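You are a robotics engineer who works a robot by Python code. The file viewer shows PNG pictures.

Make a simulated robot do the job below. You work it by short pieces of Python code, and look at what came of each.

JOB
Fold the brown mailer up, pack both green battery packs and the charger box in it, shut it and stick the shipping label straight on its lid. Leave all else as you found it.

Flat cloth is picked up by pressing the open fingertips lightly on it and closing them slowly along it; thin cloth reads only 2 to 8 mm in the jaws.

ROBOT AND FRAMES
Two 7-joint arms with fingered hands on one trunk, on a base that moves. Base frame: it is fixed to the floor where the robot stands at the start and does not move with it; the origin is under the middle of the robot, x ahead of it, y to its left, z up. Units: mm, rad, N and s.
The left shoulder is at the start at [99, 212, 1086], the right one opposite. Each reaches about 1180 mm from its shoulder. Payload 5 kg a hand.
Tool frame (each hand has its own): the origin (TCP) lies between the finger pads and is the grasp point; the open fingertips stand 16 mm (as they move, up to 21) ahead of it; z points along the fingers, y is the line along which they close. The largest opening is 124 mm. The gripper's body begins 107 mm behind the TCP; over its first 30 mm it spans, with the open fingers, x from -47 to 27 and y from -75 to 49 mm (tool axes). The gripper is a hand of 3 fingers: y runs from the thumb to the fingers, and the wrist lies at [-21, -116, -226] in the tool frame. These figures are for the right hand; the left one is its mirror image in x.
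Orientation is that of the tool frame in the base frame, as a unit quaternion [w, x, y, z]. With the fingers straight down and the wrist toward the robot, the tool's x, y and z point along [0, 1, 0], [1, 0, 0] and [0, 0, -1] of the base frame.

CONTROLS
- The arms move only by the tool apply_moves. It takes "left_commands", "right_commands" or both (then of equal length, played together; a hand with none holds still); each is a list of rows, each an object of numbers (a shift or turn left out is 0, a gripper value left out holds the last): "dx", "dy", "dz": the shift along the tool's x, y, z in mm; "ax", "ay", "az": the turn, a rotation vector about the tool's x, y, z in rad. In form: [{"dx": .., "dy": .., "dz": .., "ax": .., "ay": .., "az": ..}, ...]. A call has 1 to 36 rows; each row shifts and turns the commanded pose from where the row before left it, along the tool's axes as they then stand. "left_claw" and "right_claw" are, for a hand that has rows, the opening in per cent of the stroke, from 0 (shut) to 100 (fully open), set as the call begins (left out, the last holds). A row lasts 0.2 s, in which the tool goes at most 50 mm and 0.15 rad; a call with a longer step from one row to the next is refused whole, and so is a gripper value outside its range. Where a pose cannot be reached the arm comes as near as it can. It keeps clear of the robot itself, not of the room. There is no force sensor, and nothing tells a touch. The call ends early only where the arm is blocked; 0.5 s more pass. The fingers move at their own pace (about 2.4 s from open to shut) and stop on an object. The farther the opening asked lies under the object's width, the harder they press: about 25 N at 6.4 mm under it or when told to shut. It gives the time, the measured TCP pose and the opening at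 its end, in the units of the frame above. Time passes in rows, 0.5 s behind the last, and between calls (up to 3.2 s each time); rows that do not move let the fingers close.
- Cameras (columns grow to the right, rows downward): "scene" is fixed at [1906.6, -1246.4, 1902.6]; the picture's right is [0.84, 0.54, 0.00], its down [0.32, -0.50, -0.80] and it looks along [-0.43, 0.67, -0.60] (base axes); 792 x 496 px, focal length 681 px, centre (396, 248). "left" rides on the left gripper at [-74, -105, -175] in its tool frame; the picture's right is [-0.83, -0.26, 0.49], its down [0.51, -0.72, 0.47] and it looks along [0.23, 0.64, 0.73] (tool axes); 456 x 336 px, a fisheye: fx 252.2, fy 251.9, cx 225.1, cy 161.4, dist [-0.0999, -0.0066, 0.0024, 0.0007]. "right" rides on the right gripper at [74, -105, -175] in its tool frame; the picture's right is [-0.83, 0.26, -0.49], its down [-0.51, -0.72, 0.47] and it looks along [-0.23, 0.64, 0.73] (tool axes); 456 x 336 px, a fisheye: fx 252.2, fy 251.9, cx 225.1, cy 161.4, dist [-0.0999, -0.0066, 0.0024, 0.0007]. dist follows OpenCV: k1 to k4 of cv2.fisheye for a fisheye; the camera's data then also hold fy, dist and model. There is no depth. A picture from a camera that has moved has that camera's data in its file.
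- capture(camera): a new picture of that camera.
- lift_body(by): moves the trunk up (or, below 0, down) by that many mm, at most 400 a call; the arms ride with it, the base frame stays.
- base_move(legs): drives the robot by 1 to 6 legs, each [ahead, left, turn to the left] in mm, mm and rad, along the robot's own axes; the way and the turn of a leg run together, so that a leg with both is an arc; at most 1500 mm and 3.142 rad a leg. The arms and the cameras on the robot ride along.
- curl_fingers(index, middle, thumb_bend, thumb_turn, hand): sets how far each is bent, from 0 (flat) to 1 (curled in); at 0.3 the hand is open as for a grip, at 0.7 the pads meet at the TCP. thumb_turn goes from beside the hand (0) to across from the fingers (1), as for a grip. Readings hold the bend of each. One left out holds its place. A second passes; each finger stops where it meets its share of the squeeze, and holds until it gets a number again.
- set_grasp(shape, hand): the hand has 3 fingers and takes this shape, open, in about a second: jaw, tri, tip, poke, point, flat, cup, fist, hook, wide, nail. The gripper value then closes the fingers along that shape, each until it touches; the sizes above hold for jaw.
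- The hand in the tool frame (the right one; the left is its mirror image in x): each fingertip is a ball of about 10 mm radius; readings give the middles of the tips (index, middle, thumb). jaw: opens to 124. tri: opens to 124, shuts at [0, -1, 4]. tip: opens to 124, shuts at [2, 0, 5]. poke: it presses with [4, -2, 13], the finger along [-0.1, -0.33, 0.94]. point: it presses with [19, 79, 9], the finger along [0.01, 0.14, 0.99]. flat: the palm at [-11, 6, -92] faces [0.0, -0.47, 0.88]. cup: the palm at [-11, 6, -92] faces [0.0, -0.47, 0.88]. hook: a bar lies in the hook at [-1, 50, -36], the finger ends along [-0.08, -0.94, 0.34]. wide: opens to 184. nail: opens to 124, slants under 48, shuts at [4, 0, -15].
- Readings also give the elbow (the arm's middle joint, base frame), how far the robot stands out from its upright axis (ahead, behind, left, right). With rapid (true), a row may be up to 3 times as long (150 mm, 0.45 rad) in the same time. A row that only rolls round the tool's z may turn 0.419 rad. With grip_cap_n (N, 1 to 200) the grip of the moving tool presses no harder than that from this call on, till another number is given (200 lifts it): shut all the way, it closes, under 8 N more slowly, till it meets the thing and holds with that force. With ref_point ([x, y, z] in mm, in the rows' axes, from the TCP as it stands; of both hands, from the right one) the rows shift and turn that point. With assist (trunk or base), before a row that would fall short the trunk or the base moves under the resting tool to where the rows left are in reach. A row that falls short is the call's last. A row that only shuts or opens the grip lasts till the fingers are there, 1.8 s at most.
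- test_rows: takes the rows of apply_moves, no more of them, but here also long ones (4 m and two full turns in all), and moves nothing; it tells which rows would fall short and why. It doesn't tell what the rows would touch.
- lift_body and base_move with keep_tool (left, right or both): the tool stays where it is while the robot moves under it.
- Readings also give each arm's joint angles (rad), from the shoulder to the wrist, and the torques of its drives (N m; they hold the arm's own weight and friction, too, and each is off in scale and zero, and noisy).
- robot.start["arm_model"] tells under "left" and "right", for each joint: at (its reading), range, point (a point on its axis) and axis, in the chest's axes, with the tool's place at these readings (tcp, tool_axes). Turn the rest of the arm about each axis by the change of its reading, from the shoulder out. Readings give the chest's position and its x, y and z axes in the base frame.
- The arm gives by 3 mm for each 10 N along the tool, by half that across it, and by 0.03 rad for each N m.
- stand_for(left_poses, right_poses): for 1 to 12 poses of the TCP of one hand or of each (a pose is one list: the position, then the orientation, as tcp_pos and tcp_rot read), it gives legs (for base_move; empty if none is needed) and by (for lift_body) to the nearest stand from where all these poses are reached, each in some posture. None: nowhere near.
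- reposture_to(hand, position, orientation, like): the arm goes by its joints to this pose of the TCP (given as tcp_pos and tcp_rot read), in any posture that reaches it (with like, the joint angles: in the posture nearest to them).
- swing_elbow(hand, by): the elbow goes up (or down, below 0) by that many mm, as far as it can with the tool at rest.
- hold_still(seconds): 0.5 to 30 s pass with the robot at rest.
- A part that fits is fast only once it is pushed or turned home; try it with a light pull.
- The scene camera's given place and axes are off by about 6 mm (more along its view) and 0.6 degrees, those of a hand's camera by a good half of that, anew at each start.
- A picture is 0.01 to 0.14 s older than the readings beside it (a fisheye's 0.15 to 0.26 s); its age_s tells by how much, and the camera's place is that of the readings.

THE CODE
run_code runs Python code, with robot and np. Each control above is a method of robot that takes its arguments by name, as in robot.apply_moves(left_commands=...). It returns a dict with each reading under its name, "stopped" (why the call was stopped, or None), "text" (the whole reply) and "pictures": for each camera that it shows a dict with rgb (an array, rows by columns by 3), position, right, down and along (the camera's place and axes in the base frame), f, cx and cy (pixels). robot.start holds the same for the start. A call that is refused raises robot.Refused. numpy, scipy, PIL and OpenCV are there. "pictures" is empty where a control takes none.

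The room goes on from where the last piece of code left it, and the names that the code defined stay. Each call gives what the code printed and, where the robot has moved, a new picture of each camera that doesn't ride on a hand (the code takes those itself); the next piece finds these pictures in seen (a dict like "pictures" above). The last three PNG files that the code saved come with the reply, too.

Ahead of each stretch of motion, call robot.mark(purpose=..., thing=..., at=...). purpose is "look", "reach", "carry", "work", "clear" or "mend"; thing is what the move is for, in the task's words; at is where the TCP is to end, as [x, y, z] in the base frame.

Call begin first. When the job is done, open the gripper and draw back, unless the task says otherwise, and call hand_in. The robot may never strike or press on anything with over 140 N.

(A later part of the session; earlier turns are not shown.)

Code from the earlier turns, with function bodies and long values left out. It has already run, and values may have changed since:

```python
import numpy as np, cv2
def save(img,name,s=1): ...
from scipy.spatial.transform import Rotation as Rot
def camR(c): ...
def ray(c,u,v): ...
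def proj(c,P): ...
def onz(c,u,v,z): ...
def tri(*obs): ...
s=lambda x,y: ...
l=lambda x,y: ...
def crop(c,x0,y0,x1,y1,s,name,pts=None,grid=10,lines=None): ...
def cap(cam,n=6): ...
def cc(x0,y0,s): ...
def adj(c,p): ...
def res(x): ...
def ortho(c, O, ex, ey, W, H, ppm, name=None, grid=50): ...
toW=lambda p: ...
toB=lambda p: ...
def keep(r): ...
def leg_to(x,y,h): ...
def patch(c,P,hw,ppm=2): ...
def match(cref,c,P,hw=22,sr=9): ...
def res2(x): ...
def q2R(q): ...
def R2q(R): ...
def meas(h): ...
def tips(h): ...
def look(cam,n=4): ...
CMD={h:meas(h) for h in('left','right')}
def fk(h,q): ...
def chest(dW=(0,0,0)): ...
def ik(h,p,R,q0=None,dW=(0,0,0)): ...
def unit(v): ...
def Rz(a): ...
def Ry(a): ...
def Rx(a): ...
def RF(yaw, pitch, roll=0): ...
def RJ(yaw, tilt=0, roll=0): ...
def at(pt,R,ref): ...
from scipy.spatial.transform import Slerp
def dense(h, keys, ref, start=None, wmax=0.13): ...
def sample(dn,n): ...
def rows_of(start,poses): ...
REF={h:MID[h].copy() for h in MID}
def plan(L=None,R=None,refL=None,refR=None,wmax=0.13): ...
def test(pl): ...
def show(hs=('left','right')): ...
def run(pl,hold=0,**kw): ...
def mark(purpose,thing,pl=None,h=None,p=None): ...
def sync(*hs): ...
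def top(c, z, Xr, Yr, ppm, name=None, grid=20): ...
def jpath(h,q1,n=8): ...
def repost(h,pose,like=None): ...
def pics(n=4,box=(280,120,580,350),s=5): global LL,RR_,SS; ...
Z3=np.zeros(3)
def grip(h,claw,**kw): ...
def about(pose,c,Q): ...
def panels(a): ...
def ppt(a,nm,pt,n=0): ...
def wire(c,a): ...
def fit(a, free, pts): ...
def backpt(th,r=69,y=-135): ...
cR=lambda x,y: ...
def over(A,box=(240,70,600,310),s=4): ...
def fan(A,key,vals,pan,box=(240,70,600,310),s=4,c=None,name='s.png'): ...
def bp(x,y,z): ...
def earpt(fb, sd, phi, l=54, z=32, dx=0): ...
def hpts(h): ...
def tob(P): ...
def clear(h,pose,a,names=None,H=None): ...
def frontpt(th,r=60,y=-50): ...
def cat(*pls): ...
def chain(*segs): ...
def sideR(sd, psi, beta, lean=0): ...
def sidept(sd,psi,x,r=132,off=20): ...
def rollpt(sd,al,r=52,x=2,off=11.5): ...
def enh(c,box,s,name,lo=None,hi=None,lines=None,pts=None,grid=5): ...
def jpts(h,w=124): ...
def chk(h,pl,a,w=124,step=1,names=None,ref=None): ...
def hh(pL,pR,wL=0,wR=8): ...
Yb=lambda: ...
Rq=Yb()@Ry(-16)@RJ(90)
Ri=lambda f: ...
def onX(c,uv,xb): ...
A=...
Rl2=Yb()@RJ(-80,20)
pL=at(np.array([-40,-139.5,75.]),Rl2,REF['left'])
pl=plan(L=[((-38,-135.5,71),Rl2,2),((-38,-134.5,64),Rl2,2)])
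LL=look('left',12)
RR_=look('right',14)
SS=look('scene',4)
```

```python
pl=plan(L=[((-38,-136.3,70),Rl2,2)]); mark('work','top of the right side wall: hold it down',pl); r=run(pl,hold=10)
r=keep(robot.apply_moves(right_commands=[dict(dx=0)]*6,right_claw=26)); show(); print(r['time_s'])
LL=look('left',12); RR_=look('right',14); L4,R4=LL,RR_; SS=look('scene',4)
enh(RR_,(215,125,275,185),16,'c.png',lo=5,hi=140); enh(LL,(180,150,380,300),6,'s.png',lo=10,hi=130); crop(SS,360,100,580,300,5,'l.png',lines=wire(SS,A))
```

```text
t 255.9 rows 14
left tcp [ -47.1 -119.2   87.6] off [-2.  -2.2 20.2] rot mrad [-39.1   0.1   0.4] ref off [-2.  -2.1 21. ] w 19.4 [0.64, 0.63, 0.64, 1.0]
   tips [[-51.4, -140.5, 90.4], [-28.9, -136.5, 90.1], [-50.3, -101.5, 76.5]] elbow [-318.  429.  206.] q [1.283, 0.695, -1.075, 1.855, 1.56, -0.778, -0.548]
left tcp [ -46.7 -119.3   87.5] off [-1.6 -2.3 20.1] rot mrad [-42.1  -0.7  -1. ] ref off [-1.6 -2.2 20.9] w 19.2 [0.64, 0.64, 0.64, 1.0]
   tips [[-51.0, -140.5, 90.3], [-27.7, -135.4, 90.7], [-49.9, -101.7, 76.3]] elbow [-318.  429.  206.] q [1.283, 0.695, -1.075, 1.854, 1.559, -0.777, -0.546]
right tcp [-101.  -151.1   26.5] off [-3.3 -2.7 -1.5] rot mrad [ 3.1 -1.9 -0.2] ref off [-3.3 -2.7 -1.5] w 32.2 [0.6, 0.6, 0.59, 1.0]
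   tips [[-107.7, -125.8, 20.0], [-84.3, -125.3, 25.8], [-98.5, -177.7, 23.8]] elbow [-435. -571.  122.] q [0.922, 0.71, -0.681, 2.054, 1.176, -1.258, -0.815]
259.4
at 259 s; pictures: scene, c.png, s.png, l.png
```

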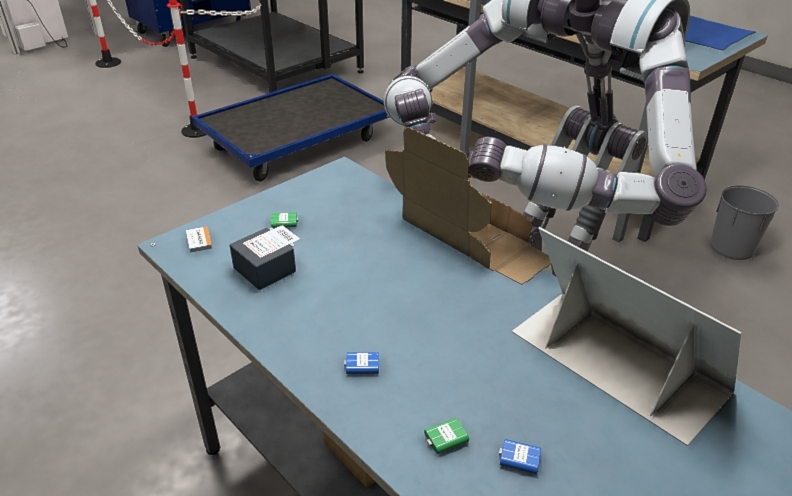

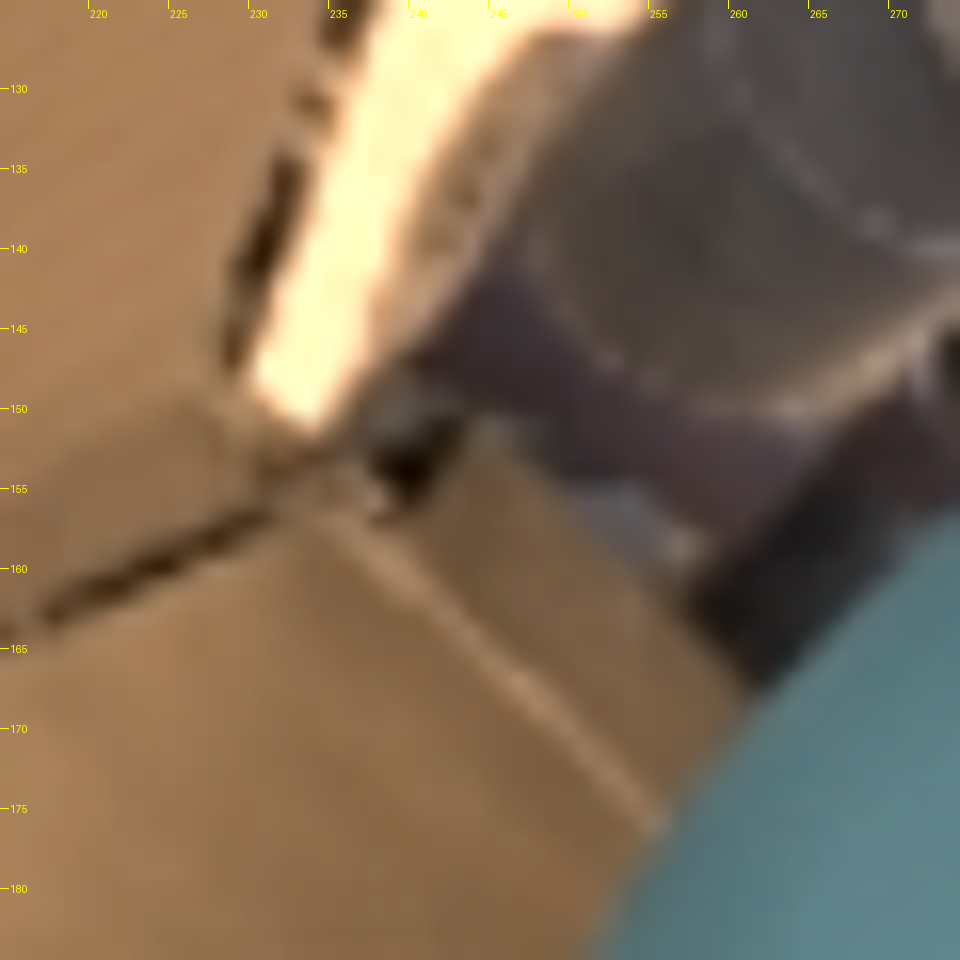

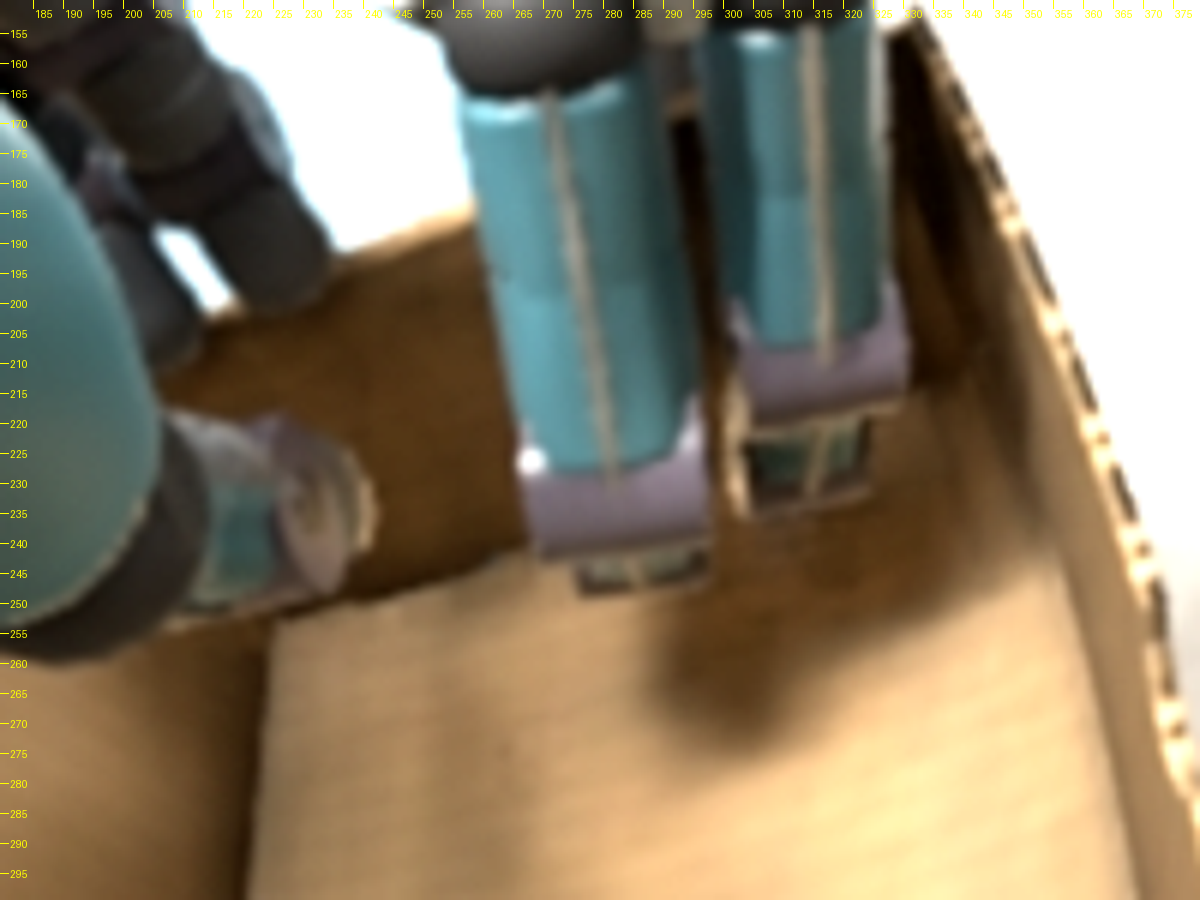

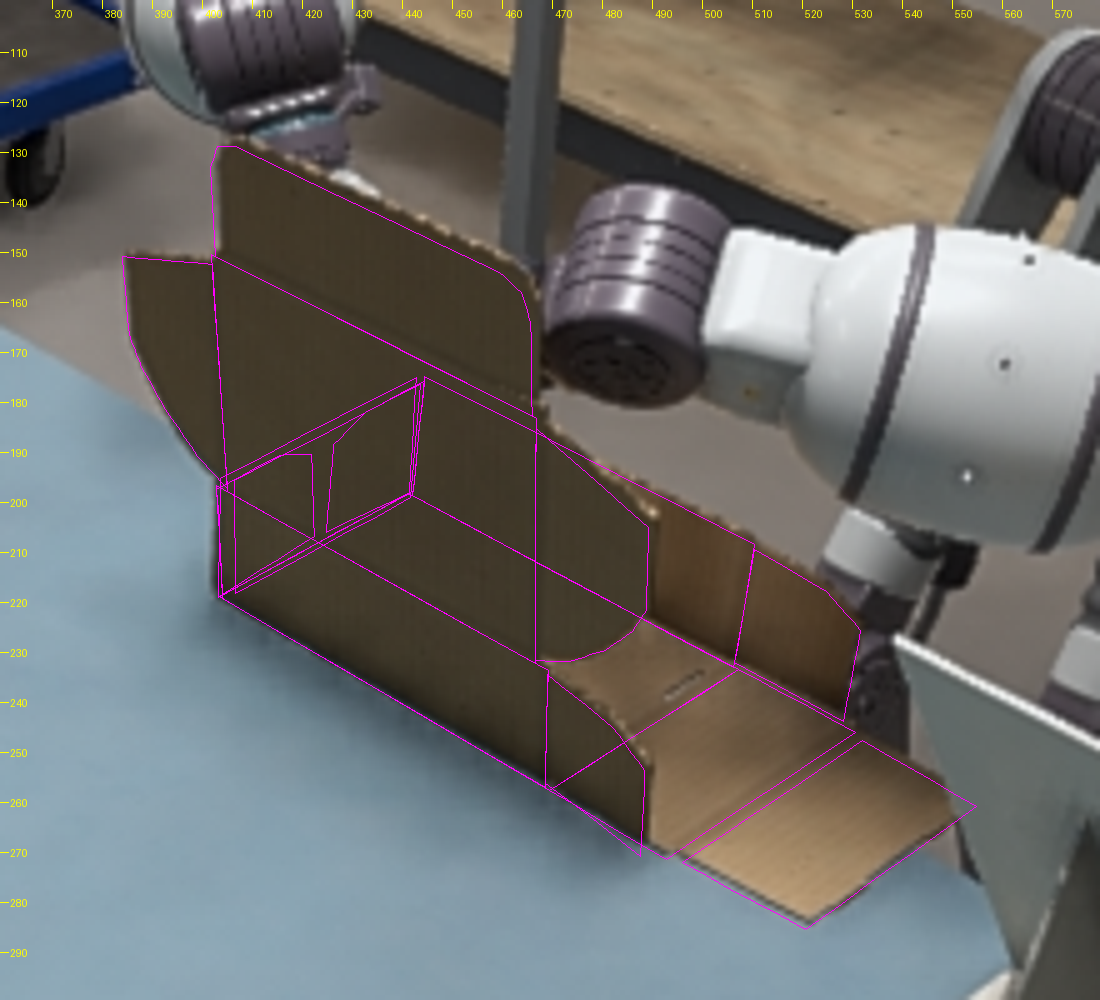

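```python
keep(robot.hold_still(seconds=3))
pl=plan(L=[((-39,-138.5,88),Rl2,2.2),((-39,-138,100),Rl2,5)]); mark('clear','top of the right side wall',pl); r=run(pl); show(['right'])
LL=look('left',12); RR_=look('right',14); L5,R5=LL,RR_; SS=look('scene',4)
enh(RR_,(215,125,275,185),16,'c.png',lo=5,hi=140); enh(LL,(180,150,380,300),6,'s.png',lo=10,hi=130); crop(SS,360,100,580,300,5,'l.png',lines=wire(SS,A))
```

```text
t 265.4 rows 11
left tcp [ -47.1 -118.1   99.5] off [-1.   0.5  2.1] rot mrad [-1.9 -1.5  3.6] ref off [-0.9  0.5  2.2] w 18.5 [0.64, 0.63, 0.64, 1.0]
   tips [[-52.2, -139.6, 101.2], [-27.7, -136.5, 102.0], [-50.3, -100.1, 89.1]] elbow [-308.  432.  218.] q [1.325, 0.702, -1.093, 1.878, 1.524, -0.803, -0.482]
right tcp [ -97.9 -149.6   26.3] off [-0.1 -1.2 -1.7] rot mrad [ 0.   0.5 -0.6] ref off [-0.1 -1.2 -1.7] w 32.2 [0.6, 0.6, 0.59, 1.0]
   tips [[-104.6, -124.3, 19.7], [-81.1, -123.8, 25.5], [-95.4, -176.2, 23.7]] elbow [-437. -568.  121.] q [0.922, 0.709, -0.681, 2.056, 1.176, -1.26, -0.812]
at 265 s; pictures: scene, c.png, s.png, l.png
```

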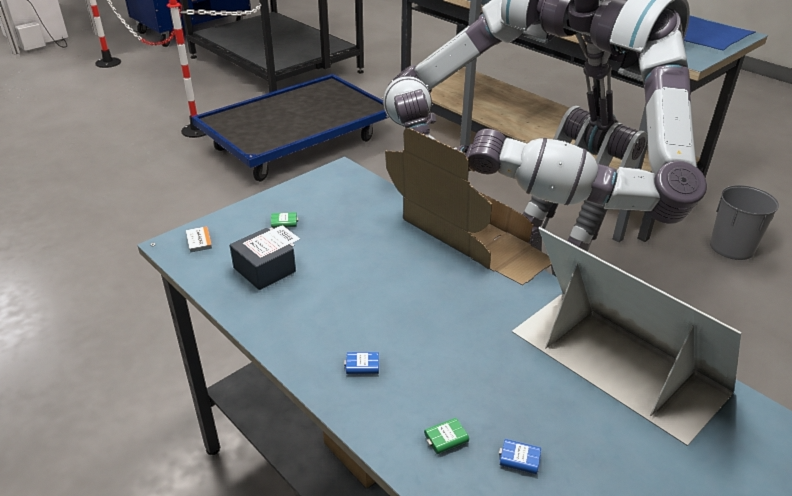

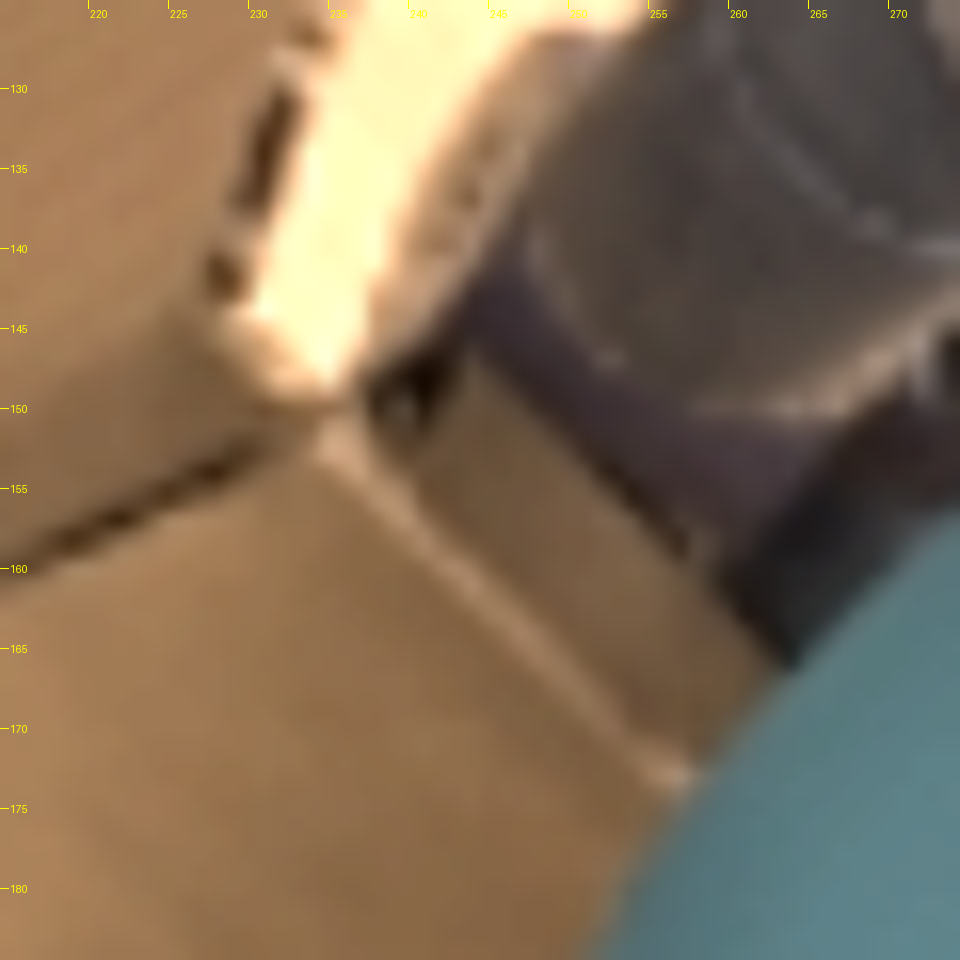

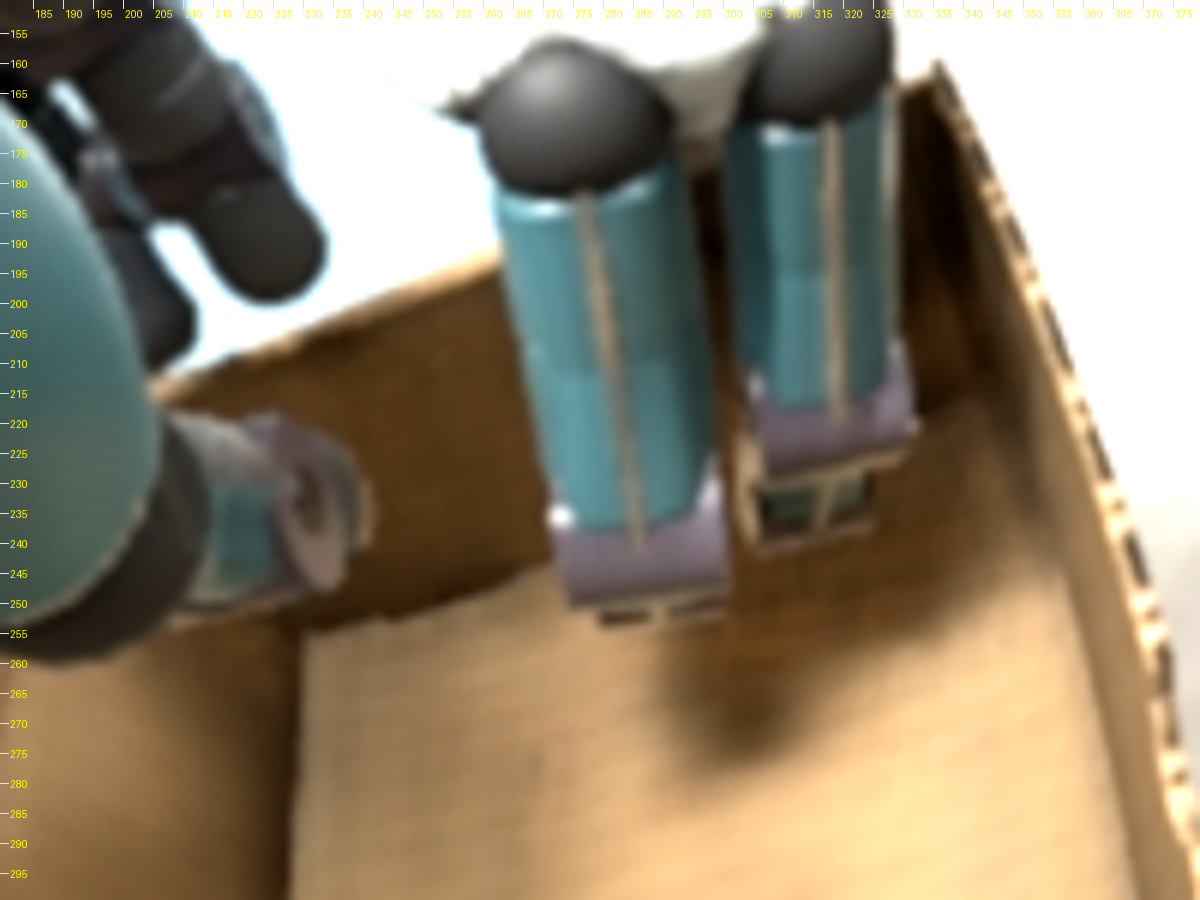

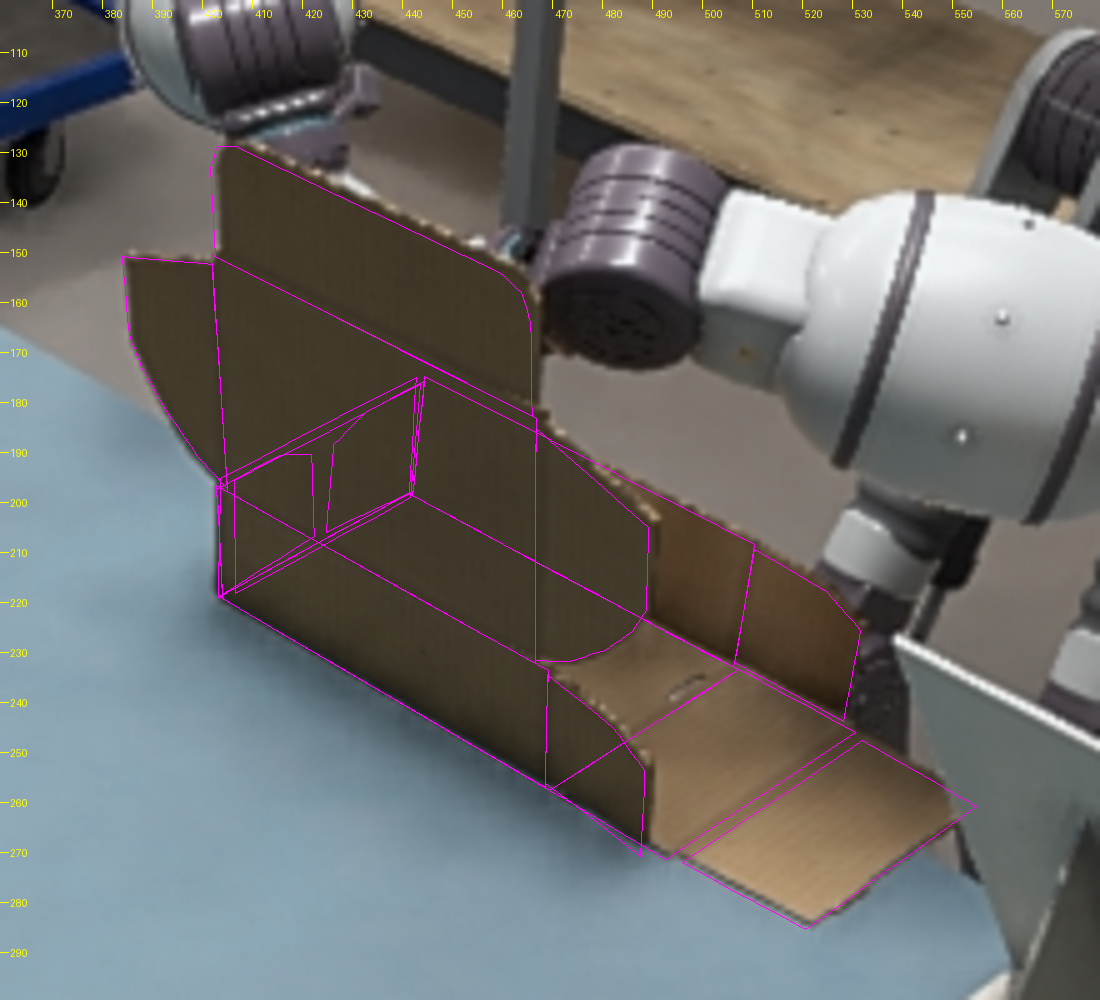

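```python
A.update(B=86.7,F=87,x=-72.3,y=-25.0,yaw=0.5,IR=180)
def RE(yaw,pitch): return Yb()@Rz(yaw+90)@Rx(-(90-pitch))@RJ(0)      # left hand pointing along yaw, pitched down, fingers away from the robot
FRf=np.array([3.5,33,4.5]); THf=np.array([0,-33,2.])
def earang(pose,nm,phi0,w=46):
    for phi in np.arange(phi0,175,1.):
        if clear('left',pose,dict(A,**{nm:phi}),[nm],jpts('left',w))[nm][0]>=0: return phi
    return 175
Rpin=Yb()@RJ(82)
c0=dict(CMD); REF['left']=Z3; REF['right']=Z3
print(tob(CMD['left'][0]),tob(CMD['right'][0]))
Rl_=CMD['left'][1]; Re=RE(-90,22); sl=Slerp([0,1],Rot.from_matrix([Rl_,Re])); Ri=lambda f:sl(f).as_matrix()
KL=[(bp(20,-60,118),Ri(0.03),35),(bp(0,80,125),Ri(0.33),48),(bp(8,190,105),Ri(0.72),48),(bp(60,218,72),Ri(0.97),45),(bp(84,200,58),Re,30),(bp(84,172,47),Re,28)]
KR=[(bp(-24,-124,60),Rq,12),(bp(-18,-112,108),Rq,25),(bp(0,-55,100),Rpin,28),(bp(8,-38,45),Rpin,25),(bp(8,-38,22),Rpin,12),(bp(8,-38,9),Rpin,5)]
pl=plan(L=KL,R=KR); test(pl); chk('left',pl,A,46); chk('right',pl,A,32,names=['F','B','lid','tuck','DR','OR','IR']); print([hh(a,b,46,32)[0] for a,b in zip(pl['left'],pl['right'])])
CMD['left']=pl['left'][-1]; CMD['right']=pl['right'][-1]
KB=[(earpt(1,1,p,l,45,dx),RE(yw,pt),v) for p,l,dx,yw,pt,v in ((0,50,3,-90,22,14),(35,50,3,-90,24,15),(65,49,3,-87,28,15),(92,48,2,-84,32,15),(117,49,2,-82,35,13),(137,51,2,-80,36,10))]
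pb=plan(L=KB,refL=FRf); ph=-8
for ps in pb['left']:
    ph=earang(ps,'BL',ph); c=clear('left',ps,dict(A,BL=ph),['F','FL','B','DL','lid','base','OL'],jpts('left',46)); k=min(c,key=lambda k:c[k][0]); print(tob(ps[0]).round(),ph,clear('left',ps,dict(A,BL=ph),['BL'],jpts('left',46)),k,c[k],hh(ps,CMD['right'],46,32)[0])
CMD.update(c0)
```

```text
[ 25.4 -93.9  97.4] [ -26.6 -123.2   28. ]
16 rows: every row is in reach
left fingertips at the last pose, as now bent (base frame): [[1380.0, -16.0, 906.0], [1389.0, -18.0, 883.0], [1394.0, 23.0, 898.0]]
right fingertips at the last pose, as now bent (base frame): [[1234.0, 125.0, 854.0], [1225.0, 103.0, 854.0], [1181.0, 136.0, 855.0]]
[ 21. -67. 116.] [('lid', 27, 13), ('tuck', 27, 13), ('DR', 30, 5)] low 93
[ 16. -34. 121.] [('lid', 28, 13), ('tuck', 28, 13), ('DL', 47, 16)] low 96
[  9.   4. 123.] [('lid', 28, 6), ('tuck', 30, 13), ('DL', 44, 15)] low 98
[  3.  42. 124.] [('lid', 28, 6), ('DL', 33, 13), ('tuck', 33, 13)] low 99
[  0.  75. 125.] [('lid', 25, 6), ('DL', 31, 7), ('tuck', 33, 7)] low 100
[  0. 102. 124.] [('lid', 19, 6), ('DL', 20, 6), ('tuck', 43, 6)] low 99
[  1. 127. 122.] [('DL', 14, 6), ('lid', 25, 6), ('tuck', 50, 2)] low 97
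[  3. 150. 118.] [('DL', 9, 6), ('lid', 42, 5), ('B', 52, 4)] low 94
[  5. 170. 113.] [('DL', 10, 6), ('BL', 49, 4), ('FL', 55, 8)] low 91
[  7. 186. 107.] [('DL', 23, 2), ('BL', 45, 4), ('FL', 57, 8)] low 87
[ 13. 198. 100.] [('DL', 29, 1), ('BL', 41, 4), ('FL', 60, 8)] low 82
[ 28. 209.  91.] [('BL', 28, 4), ('DL', 35, 0), ('IL', 69, 4)] low 70
[ 47. 216.  79.] [('BL', 19, 4), ('DL', 43, 0), ('IL', 56, 4)] low 56
[ 69. 215.  68.] [('BL', 17, 0), ('IL', 49, 4), ('OL', 50, 4)] low 42
[ 84. 197.  56.] [('BL', 16, 0), ('OL', 45, 8), ('IL', 46, 8)] low 30
[ 84. 172.  47.] [('BL', 19, 0), ('OL', 36, 8), ('IL', 44, 9)] low 20
[ -26. -124.   39.] [('IR', 4, 0), ('OR', 11, 0), ('F', 19, 2)] low 22
[ -25. -124.   49.] [('IR', 4, 0), ('OR', 11, 0), ('F', 24, 2)] low 32
[ -24. -124.   60.] [('IR', 4, 0), ('OR', 11, 0), ('F', 28, 1)] low 43
[ -22. -122.   81.] [('IR', 6, 0), ('OR', 13, 0), ('F', 36, 1)] low 64
[ -20. -116.  102.] [('IR', 18, 0), ('OR', 22, 8), ('F', 45, 0)] low 86
[ -15. -102.  107.] [('OR', 19, 8), ('IR', 21, 8), ('F', 53, 0)] low 91
[ -8. -79. 105.] [('IR', 17, 8), ('OR', 19, 8), ('F', 59, 0)] low 90
[ -1. -57. 101.] [('IR', 26, 8), ('OR', 32, 8), ('lid', 46, 13)] low 86
[  4. -46.  85.] [('IR', 30, 8), ('OR', 37, 8), ('lid', 38, 13)] low 71
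[  7. -41.  64.] [('IR', 28, 9), ('lid', 34, 13), ('OR', 34, 9)] low 50
[  8. -38.  44.] [('IR', 23, 10), ('OR', 28, 10), ('lid', 31, 13)] low 29
[  8. -38.  33.] [('IR', 16, 10), ('OR', 23, 10), ('lid', 30, 13)] low 19
[  8. -38.  23.] [('IR', 13, 10), ('OR', 20, 10), ('lid', 29, 13)] low 8
[  8. -38.  18.] [('IR', 12, 10), ('OR', 19, 10), ('DR', 28, 17)] low 3
[  8. -38.  13.] [('IR', 12, 10), ('OR', 19, 10), ('DR', 26, 17)] low -1
[  8. -38.   9.] [('IR', 12, 10), ('OR', 19, 10), ('DR', 25, 17)] low -5
[22, 25, 35, 61, 90, 103, 106, 110, 119, 132, 146, 162, 176, 177, 160, 136]
[ 70. 171.  49.] -8.0 {'BL': (6, 0)} OL (31, 4) 133
[ 57. 170.  50.] 2.0 {'BL': (0, 0)} OL (25, 4) 130
[ 42. 169.  50.] 21.0 {'BL': (0, 0)} OL (23, 4) 128
[ 27. 167.  50.] 38.0 {'BL': (0, 0)} OL (23, 4) 126
[ 15. 159.  50.] 56.0 {'BL': (0, 0)} OL (23, 4) 116
[  5. 146.  50.] 74.0 {'BL': (0, 0)} FL (21, 10) 104
[ -2. 132.  50.] 92.0 {'BL': (0, 0)} FL (12, 10) 90
[ -3. 118.  50.] 108.0 {'BL': (0, 0)} FL (8, 10) 76
[ -4. 104.  50.] 122.0 {'BL': (0, 0)} FL (7, 10) 63
[-2. 93. 50.] 132.0 {'BL': (0, 0)} FL (8, 10) 54
[ 2. 84. 50.] 141.0 {'BL': (0, 0)} F (11, 10) 45
at 265 s; pictures: scene
```

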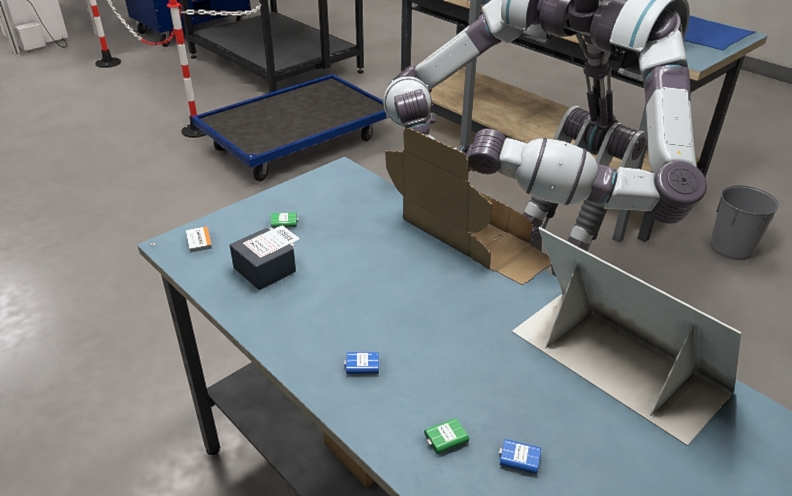

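```python
KL=[(bp(20,-60,118),Ri(0.03),35),(bp(-6,80,122),Ri(0.33),48),(bp(-2,190,102),Ri(0.72),48),(bp(60,218,72),Ri(0.97),45),(bp(84,200,58),Re,30),(bp(84,172,47),Re,28)]
KR=[(bp(-24,-118,55),Rq,12),(bp(-18,-112,108),Rq,25),(bp(0,-55,103),Rpin,28),(bp(8,-38,45),Rpin,25),(bp(8,-38,22),Rpin,12),(bp(8,-38,9),Rpin,5)]
pl=plan(L=KL,R=KR); mark('reach','back left ear of the mailer',pl,'left'); r=run(pl,left_claw=37)
print([tob(t).round(1) for t in tips('right')])
pics(); over(A)
```

```text
t 269.8 rows 16
left tcp [  9.9 148.5  51.8] off [-0.3  0.8  4.8] rot mrad [-3.8 -3.5  1.2] ref off [-0.3  0.8  4.8] w 43.2 [0.55, 0.55, 0.56, 1.0]
   tips [[42.3, 141.0, 59.1], [42.9, 149.9, 35.3], [-23.3, 144.9, 50.0]] elbow [-486.  561.  223.] q [0.883, 1.079, -0.857, 1.728, 2.358, -0.33, -0.026]
right tcp [-64.  -64.4  19.7] off [-0.1 -1.5 10.7] rot mrad [-5.8  2.5 -3.2] ref off [-0.1 -1.5 10.7] w 31.8 [0.59, 0.6, 0.6, 1.0]
   tips [[-69.2, -38.0, 13.6], [-44.6, -41.3, 14.0], [-67.9, -90.9, 16.0]] elbow [-354. -478.  109.] q [1.072, 0.489, -0.775, 1.815, 1.19, -1.388, -0.559]
[array([  3. , -13. ,  13.6]), array([ 27.6, -16.5,  14. ]), array([  3.8, -65.9,  16. ])]
at 270 s; pictures: scene, s.png, l.png
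```

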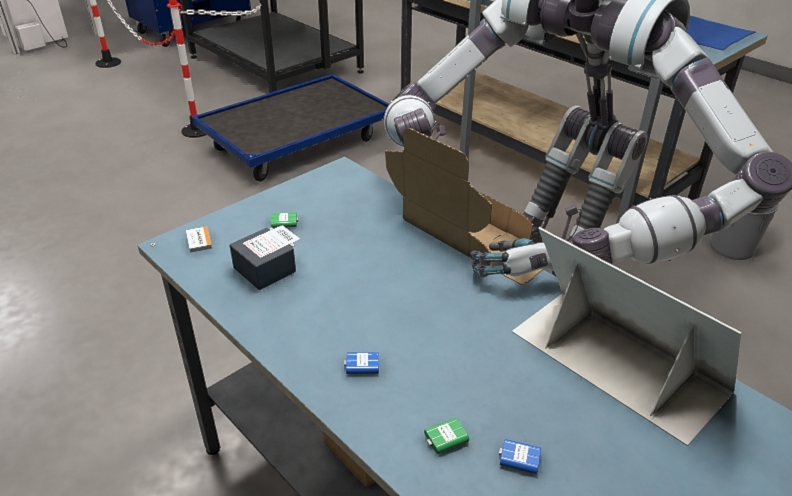

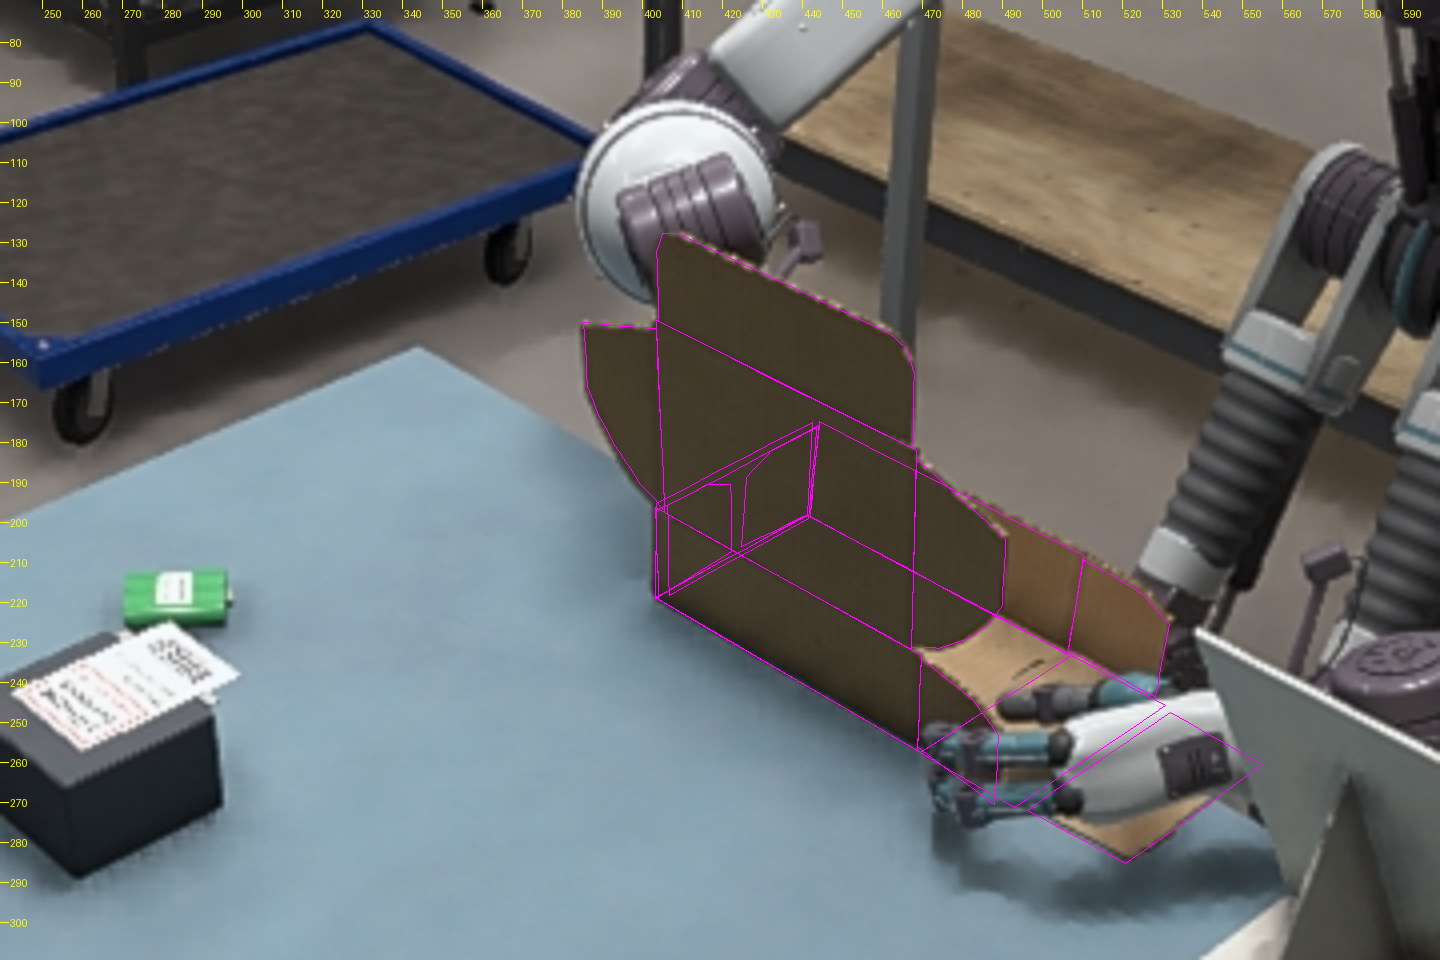

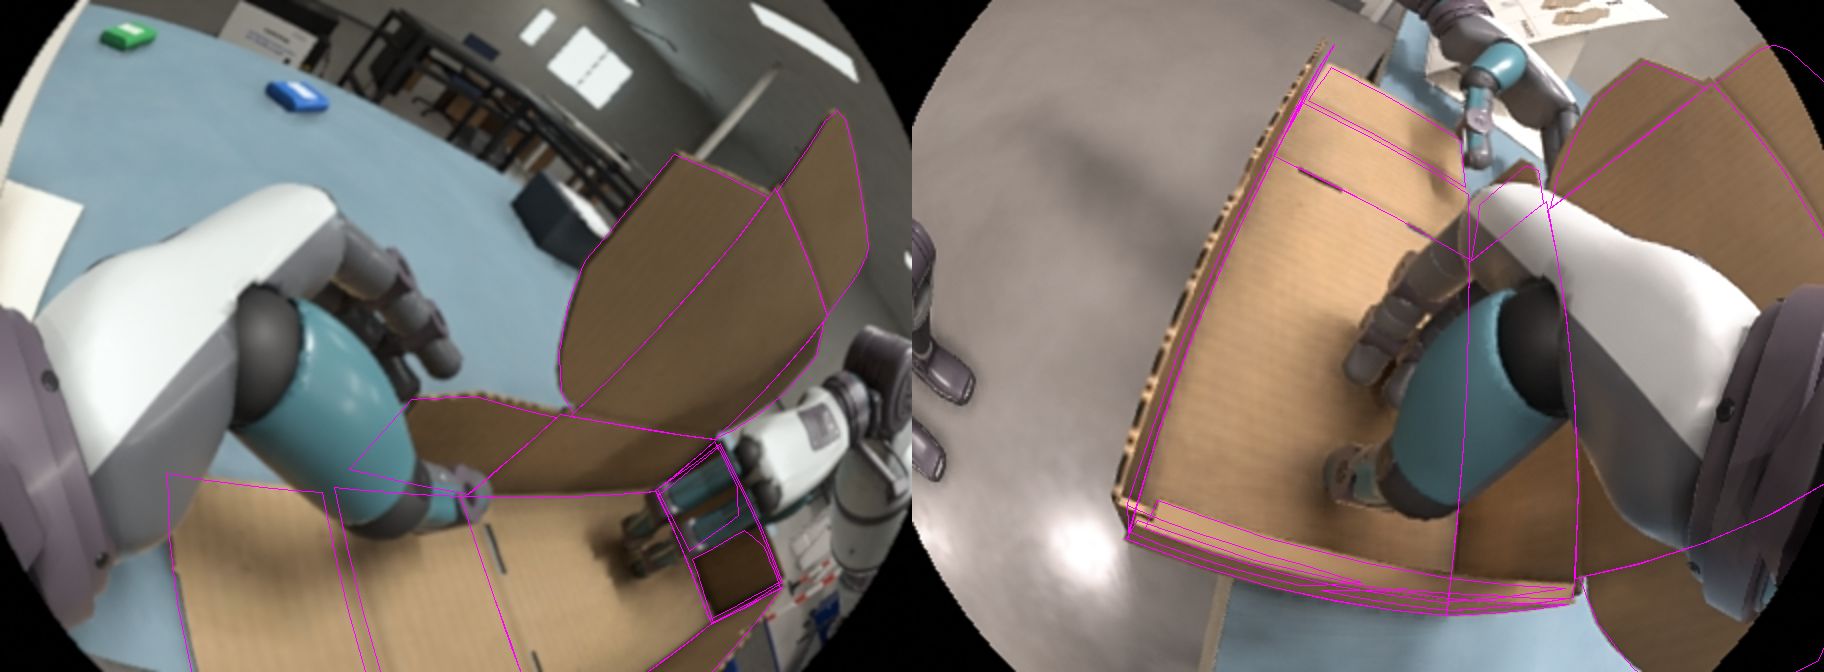

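```python
KB=[(earpt(1,1,p,l,43,dx),RE(yw,pt),v) for p,l,dx,yw,pt,v in ((0,50,3,-90,22,14),(35,50,3,-90,26,15),(65,49,3,-87,31,15),(92,48,2,-84,36,15),(117,49,2,-83,39,13),(140,51,2,-81,39,10))]
pb=plan(L=KB,refL=FRf); pr=plan(R=[(bp(8,-38,12),Rpin,1.5)]); pb['right']=pr['right']+[pr['right'][-1]]*(len(pb['left'])-len(pr['right']))
mark('work','back left ear of the mailer',pb,'left'); r=run(pb,hold=10)
pics(); over(dict(A,BL=143))
c0=dict(CMD)
KT=[(bp(0,130,50),RE(-85,38),30),(bp(-15,190,58),RE(-90,34),35),(bp(-50,207,58),RE(-92,32),30),(bp(-68,192,50),RE(-92,32),22)]
pt_=plan(L=KT); chk('left',pt_,dict(A,BL=80),46,names=['F','FL','OL','B','DL']); CMD['left']=pt_['left'][-1]
KF=[(earpt(-1,1,p,l,45,dx),RE(yw,pt),v) for p,l,dx,yw,pt,v in ((0,54,4,-92,32,16),(35,52,3,-92,32,15),(65,50,3,-92,34,15),(92,49,2,-92,36,15),(117,50,2,-92,38,13),(143,52,2,-90,40,10))]
pf=plan(L=KF,refL=THf); ph=0; pb_=75
for ps in pf['left']:
    ph=earang(ps,'FL',ph); pb_=earang(ps,'BL',pb_); c=clear('left',ps,dict(A,FL=ph),['F','B','DL','lid','base','OL'],jpts('left',46)); k=min(c,key=lambda k:c[k][0]); print(tob(ps[0]).round(),ph,clear('left',ps,dict(A,FL=ph),['FL'],jpts('left',46)),pb_,k,c[k],hh(ps,CMD['right'],46,32)[0])
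CMD.update(c0)
```

```text
t 275.4 rows 22
left tcp [-71.   57.6  51.1] off [-1.7  0.8  2.5] rot mrad [-3.3 -3.8  5.4] ref off [-1.7  0.8  2.5] w 44.4 [0.54, 0.55, 0.56, 1.0]
   tips [[-36.1, 53.5, 54.4], [-39.5, 68.9, 35.6], [-103.5, 48.7, 49.4]] elbow [-363.  550.  437.] q [2.072, 1.049, -2.365, 2.161, 2.763, 0.517, -0.14]
right tcp [-64.4 -64.2  18.7] off [-0.4 -1.3  6.7] rot mrad [ 1.2  4.3 -1.6] ref off [-0.4 -1.3  6.7] w 33.1 [0.6, 0.6, 0.59, 1.0]
   tips [[-69.6, -37.8, 14.2], [-45.0, -41.0, 13.1], [-66.9, -90.6, 16.0]] elbow [-356. -478.  111.] q [1.07, 0.489, -0.773, 1.817, 1.196, -1.386, -0.564]
[  2. 111.  49.] [('FL', 14, 10), ('DL', 17, 2), ('B', 23, 1)] low 24
[ -2. 142.  51.] [('FL', 18, 10), ('OL', 25, 4), ('DL', 32, 2)] low 26
[ -9. 176.  56.] [('FL', 20, 9), ('OL', 30, 4), ('DL', 54, 2)] low 31
[-28. 200.  58.] [('FL', 10, 8), ('OL', 32, 4), ('F', 72, 8)] low 32
[-54. 206.  58.] [('FL', 7, 8), ('OL', 33, 4), ('F', 78, 8)] low 32
[-68. 192.  50.] [('FL', 11, 8), ('OL', 23, 4), ('F', 66, 8)] low 24
[-64. 178.  47.] 0.0 {'FL': (7, 8)} 75.0 OL (20, 4) 133
[-53. 170.  46.] 4.0 {'FL': (0, 8)} 75.0 OL (19, 4) 124
[-39. 169.  46.] 20.0 {'FL': (0, 8)} 75.0 OL (19, 4) 121
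[-25. 167.  46.] 35.0 {'FL': (0, 8)} 75.0 OL (19, 4) 118
[-14. 159.  46.] 50.0 {'FL': (0, 8)} 75.0 OL (20, 4) 110
[ -5. 148.  46.] 66.0 {'FL': (0, 8)} 80.0 OL (20, 4) 100
[  2. 135.  46.] 82.0 {'FL': (0, 8)} 94.0 OL (20, 4) 90
[  4. 122.  46.] 97.0 {'FL': (0, 8)} 111.0 DL (14, 2) 77
[  5. 110.  46.] 111.0 {'FL': (0, 8)} 126.0 DL (8, 2) 65
[  4. 100.  46.] 122.0 {'FL': (0, 8)} 135.0 DL (6, 2) 55
[ 1. 92. 46.] 132.0 {'FL': (0, 8)} 139.0 DL (9, 2) 47
[-5. 84. 46.] 142.0 {'FL': (0, 8)} 139.0 F (13, 10) 40
at 275 s; pictures: scene, s.png, l.png
```

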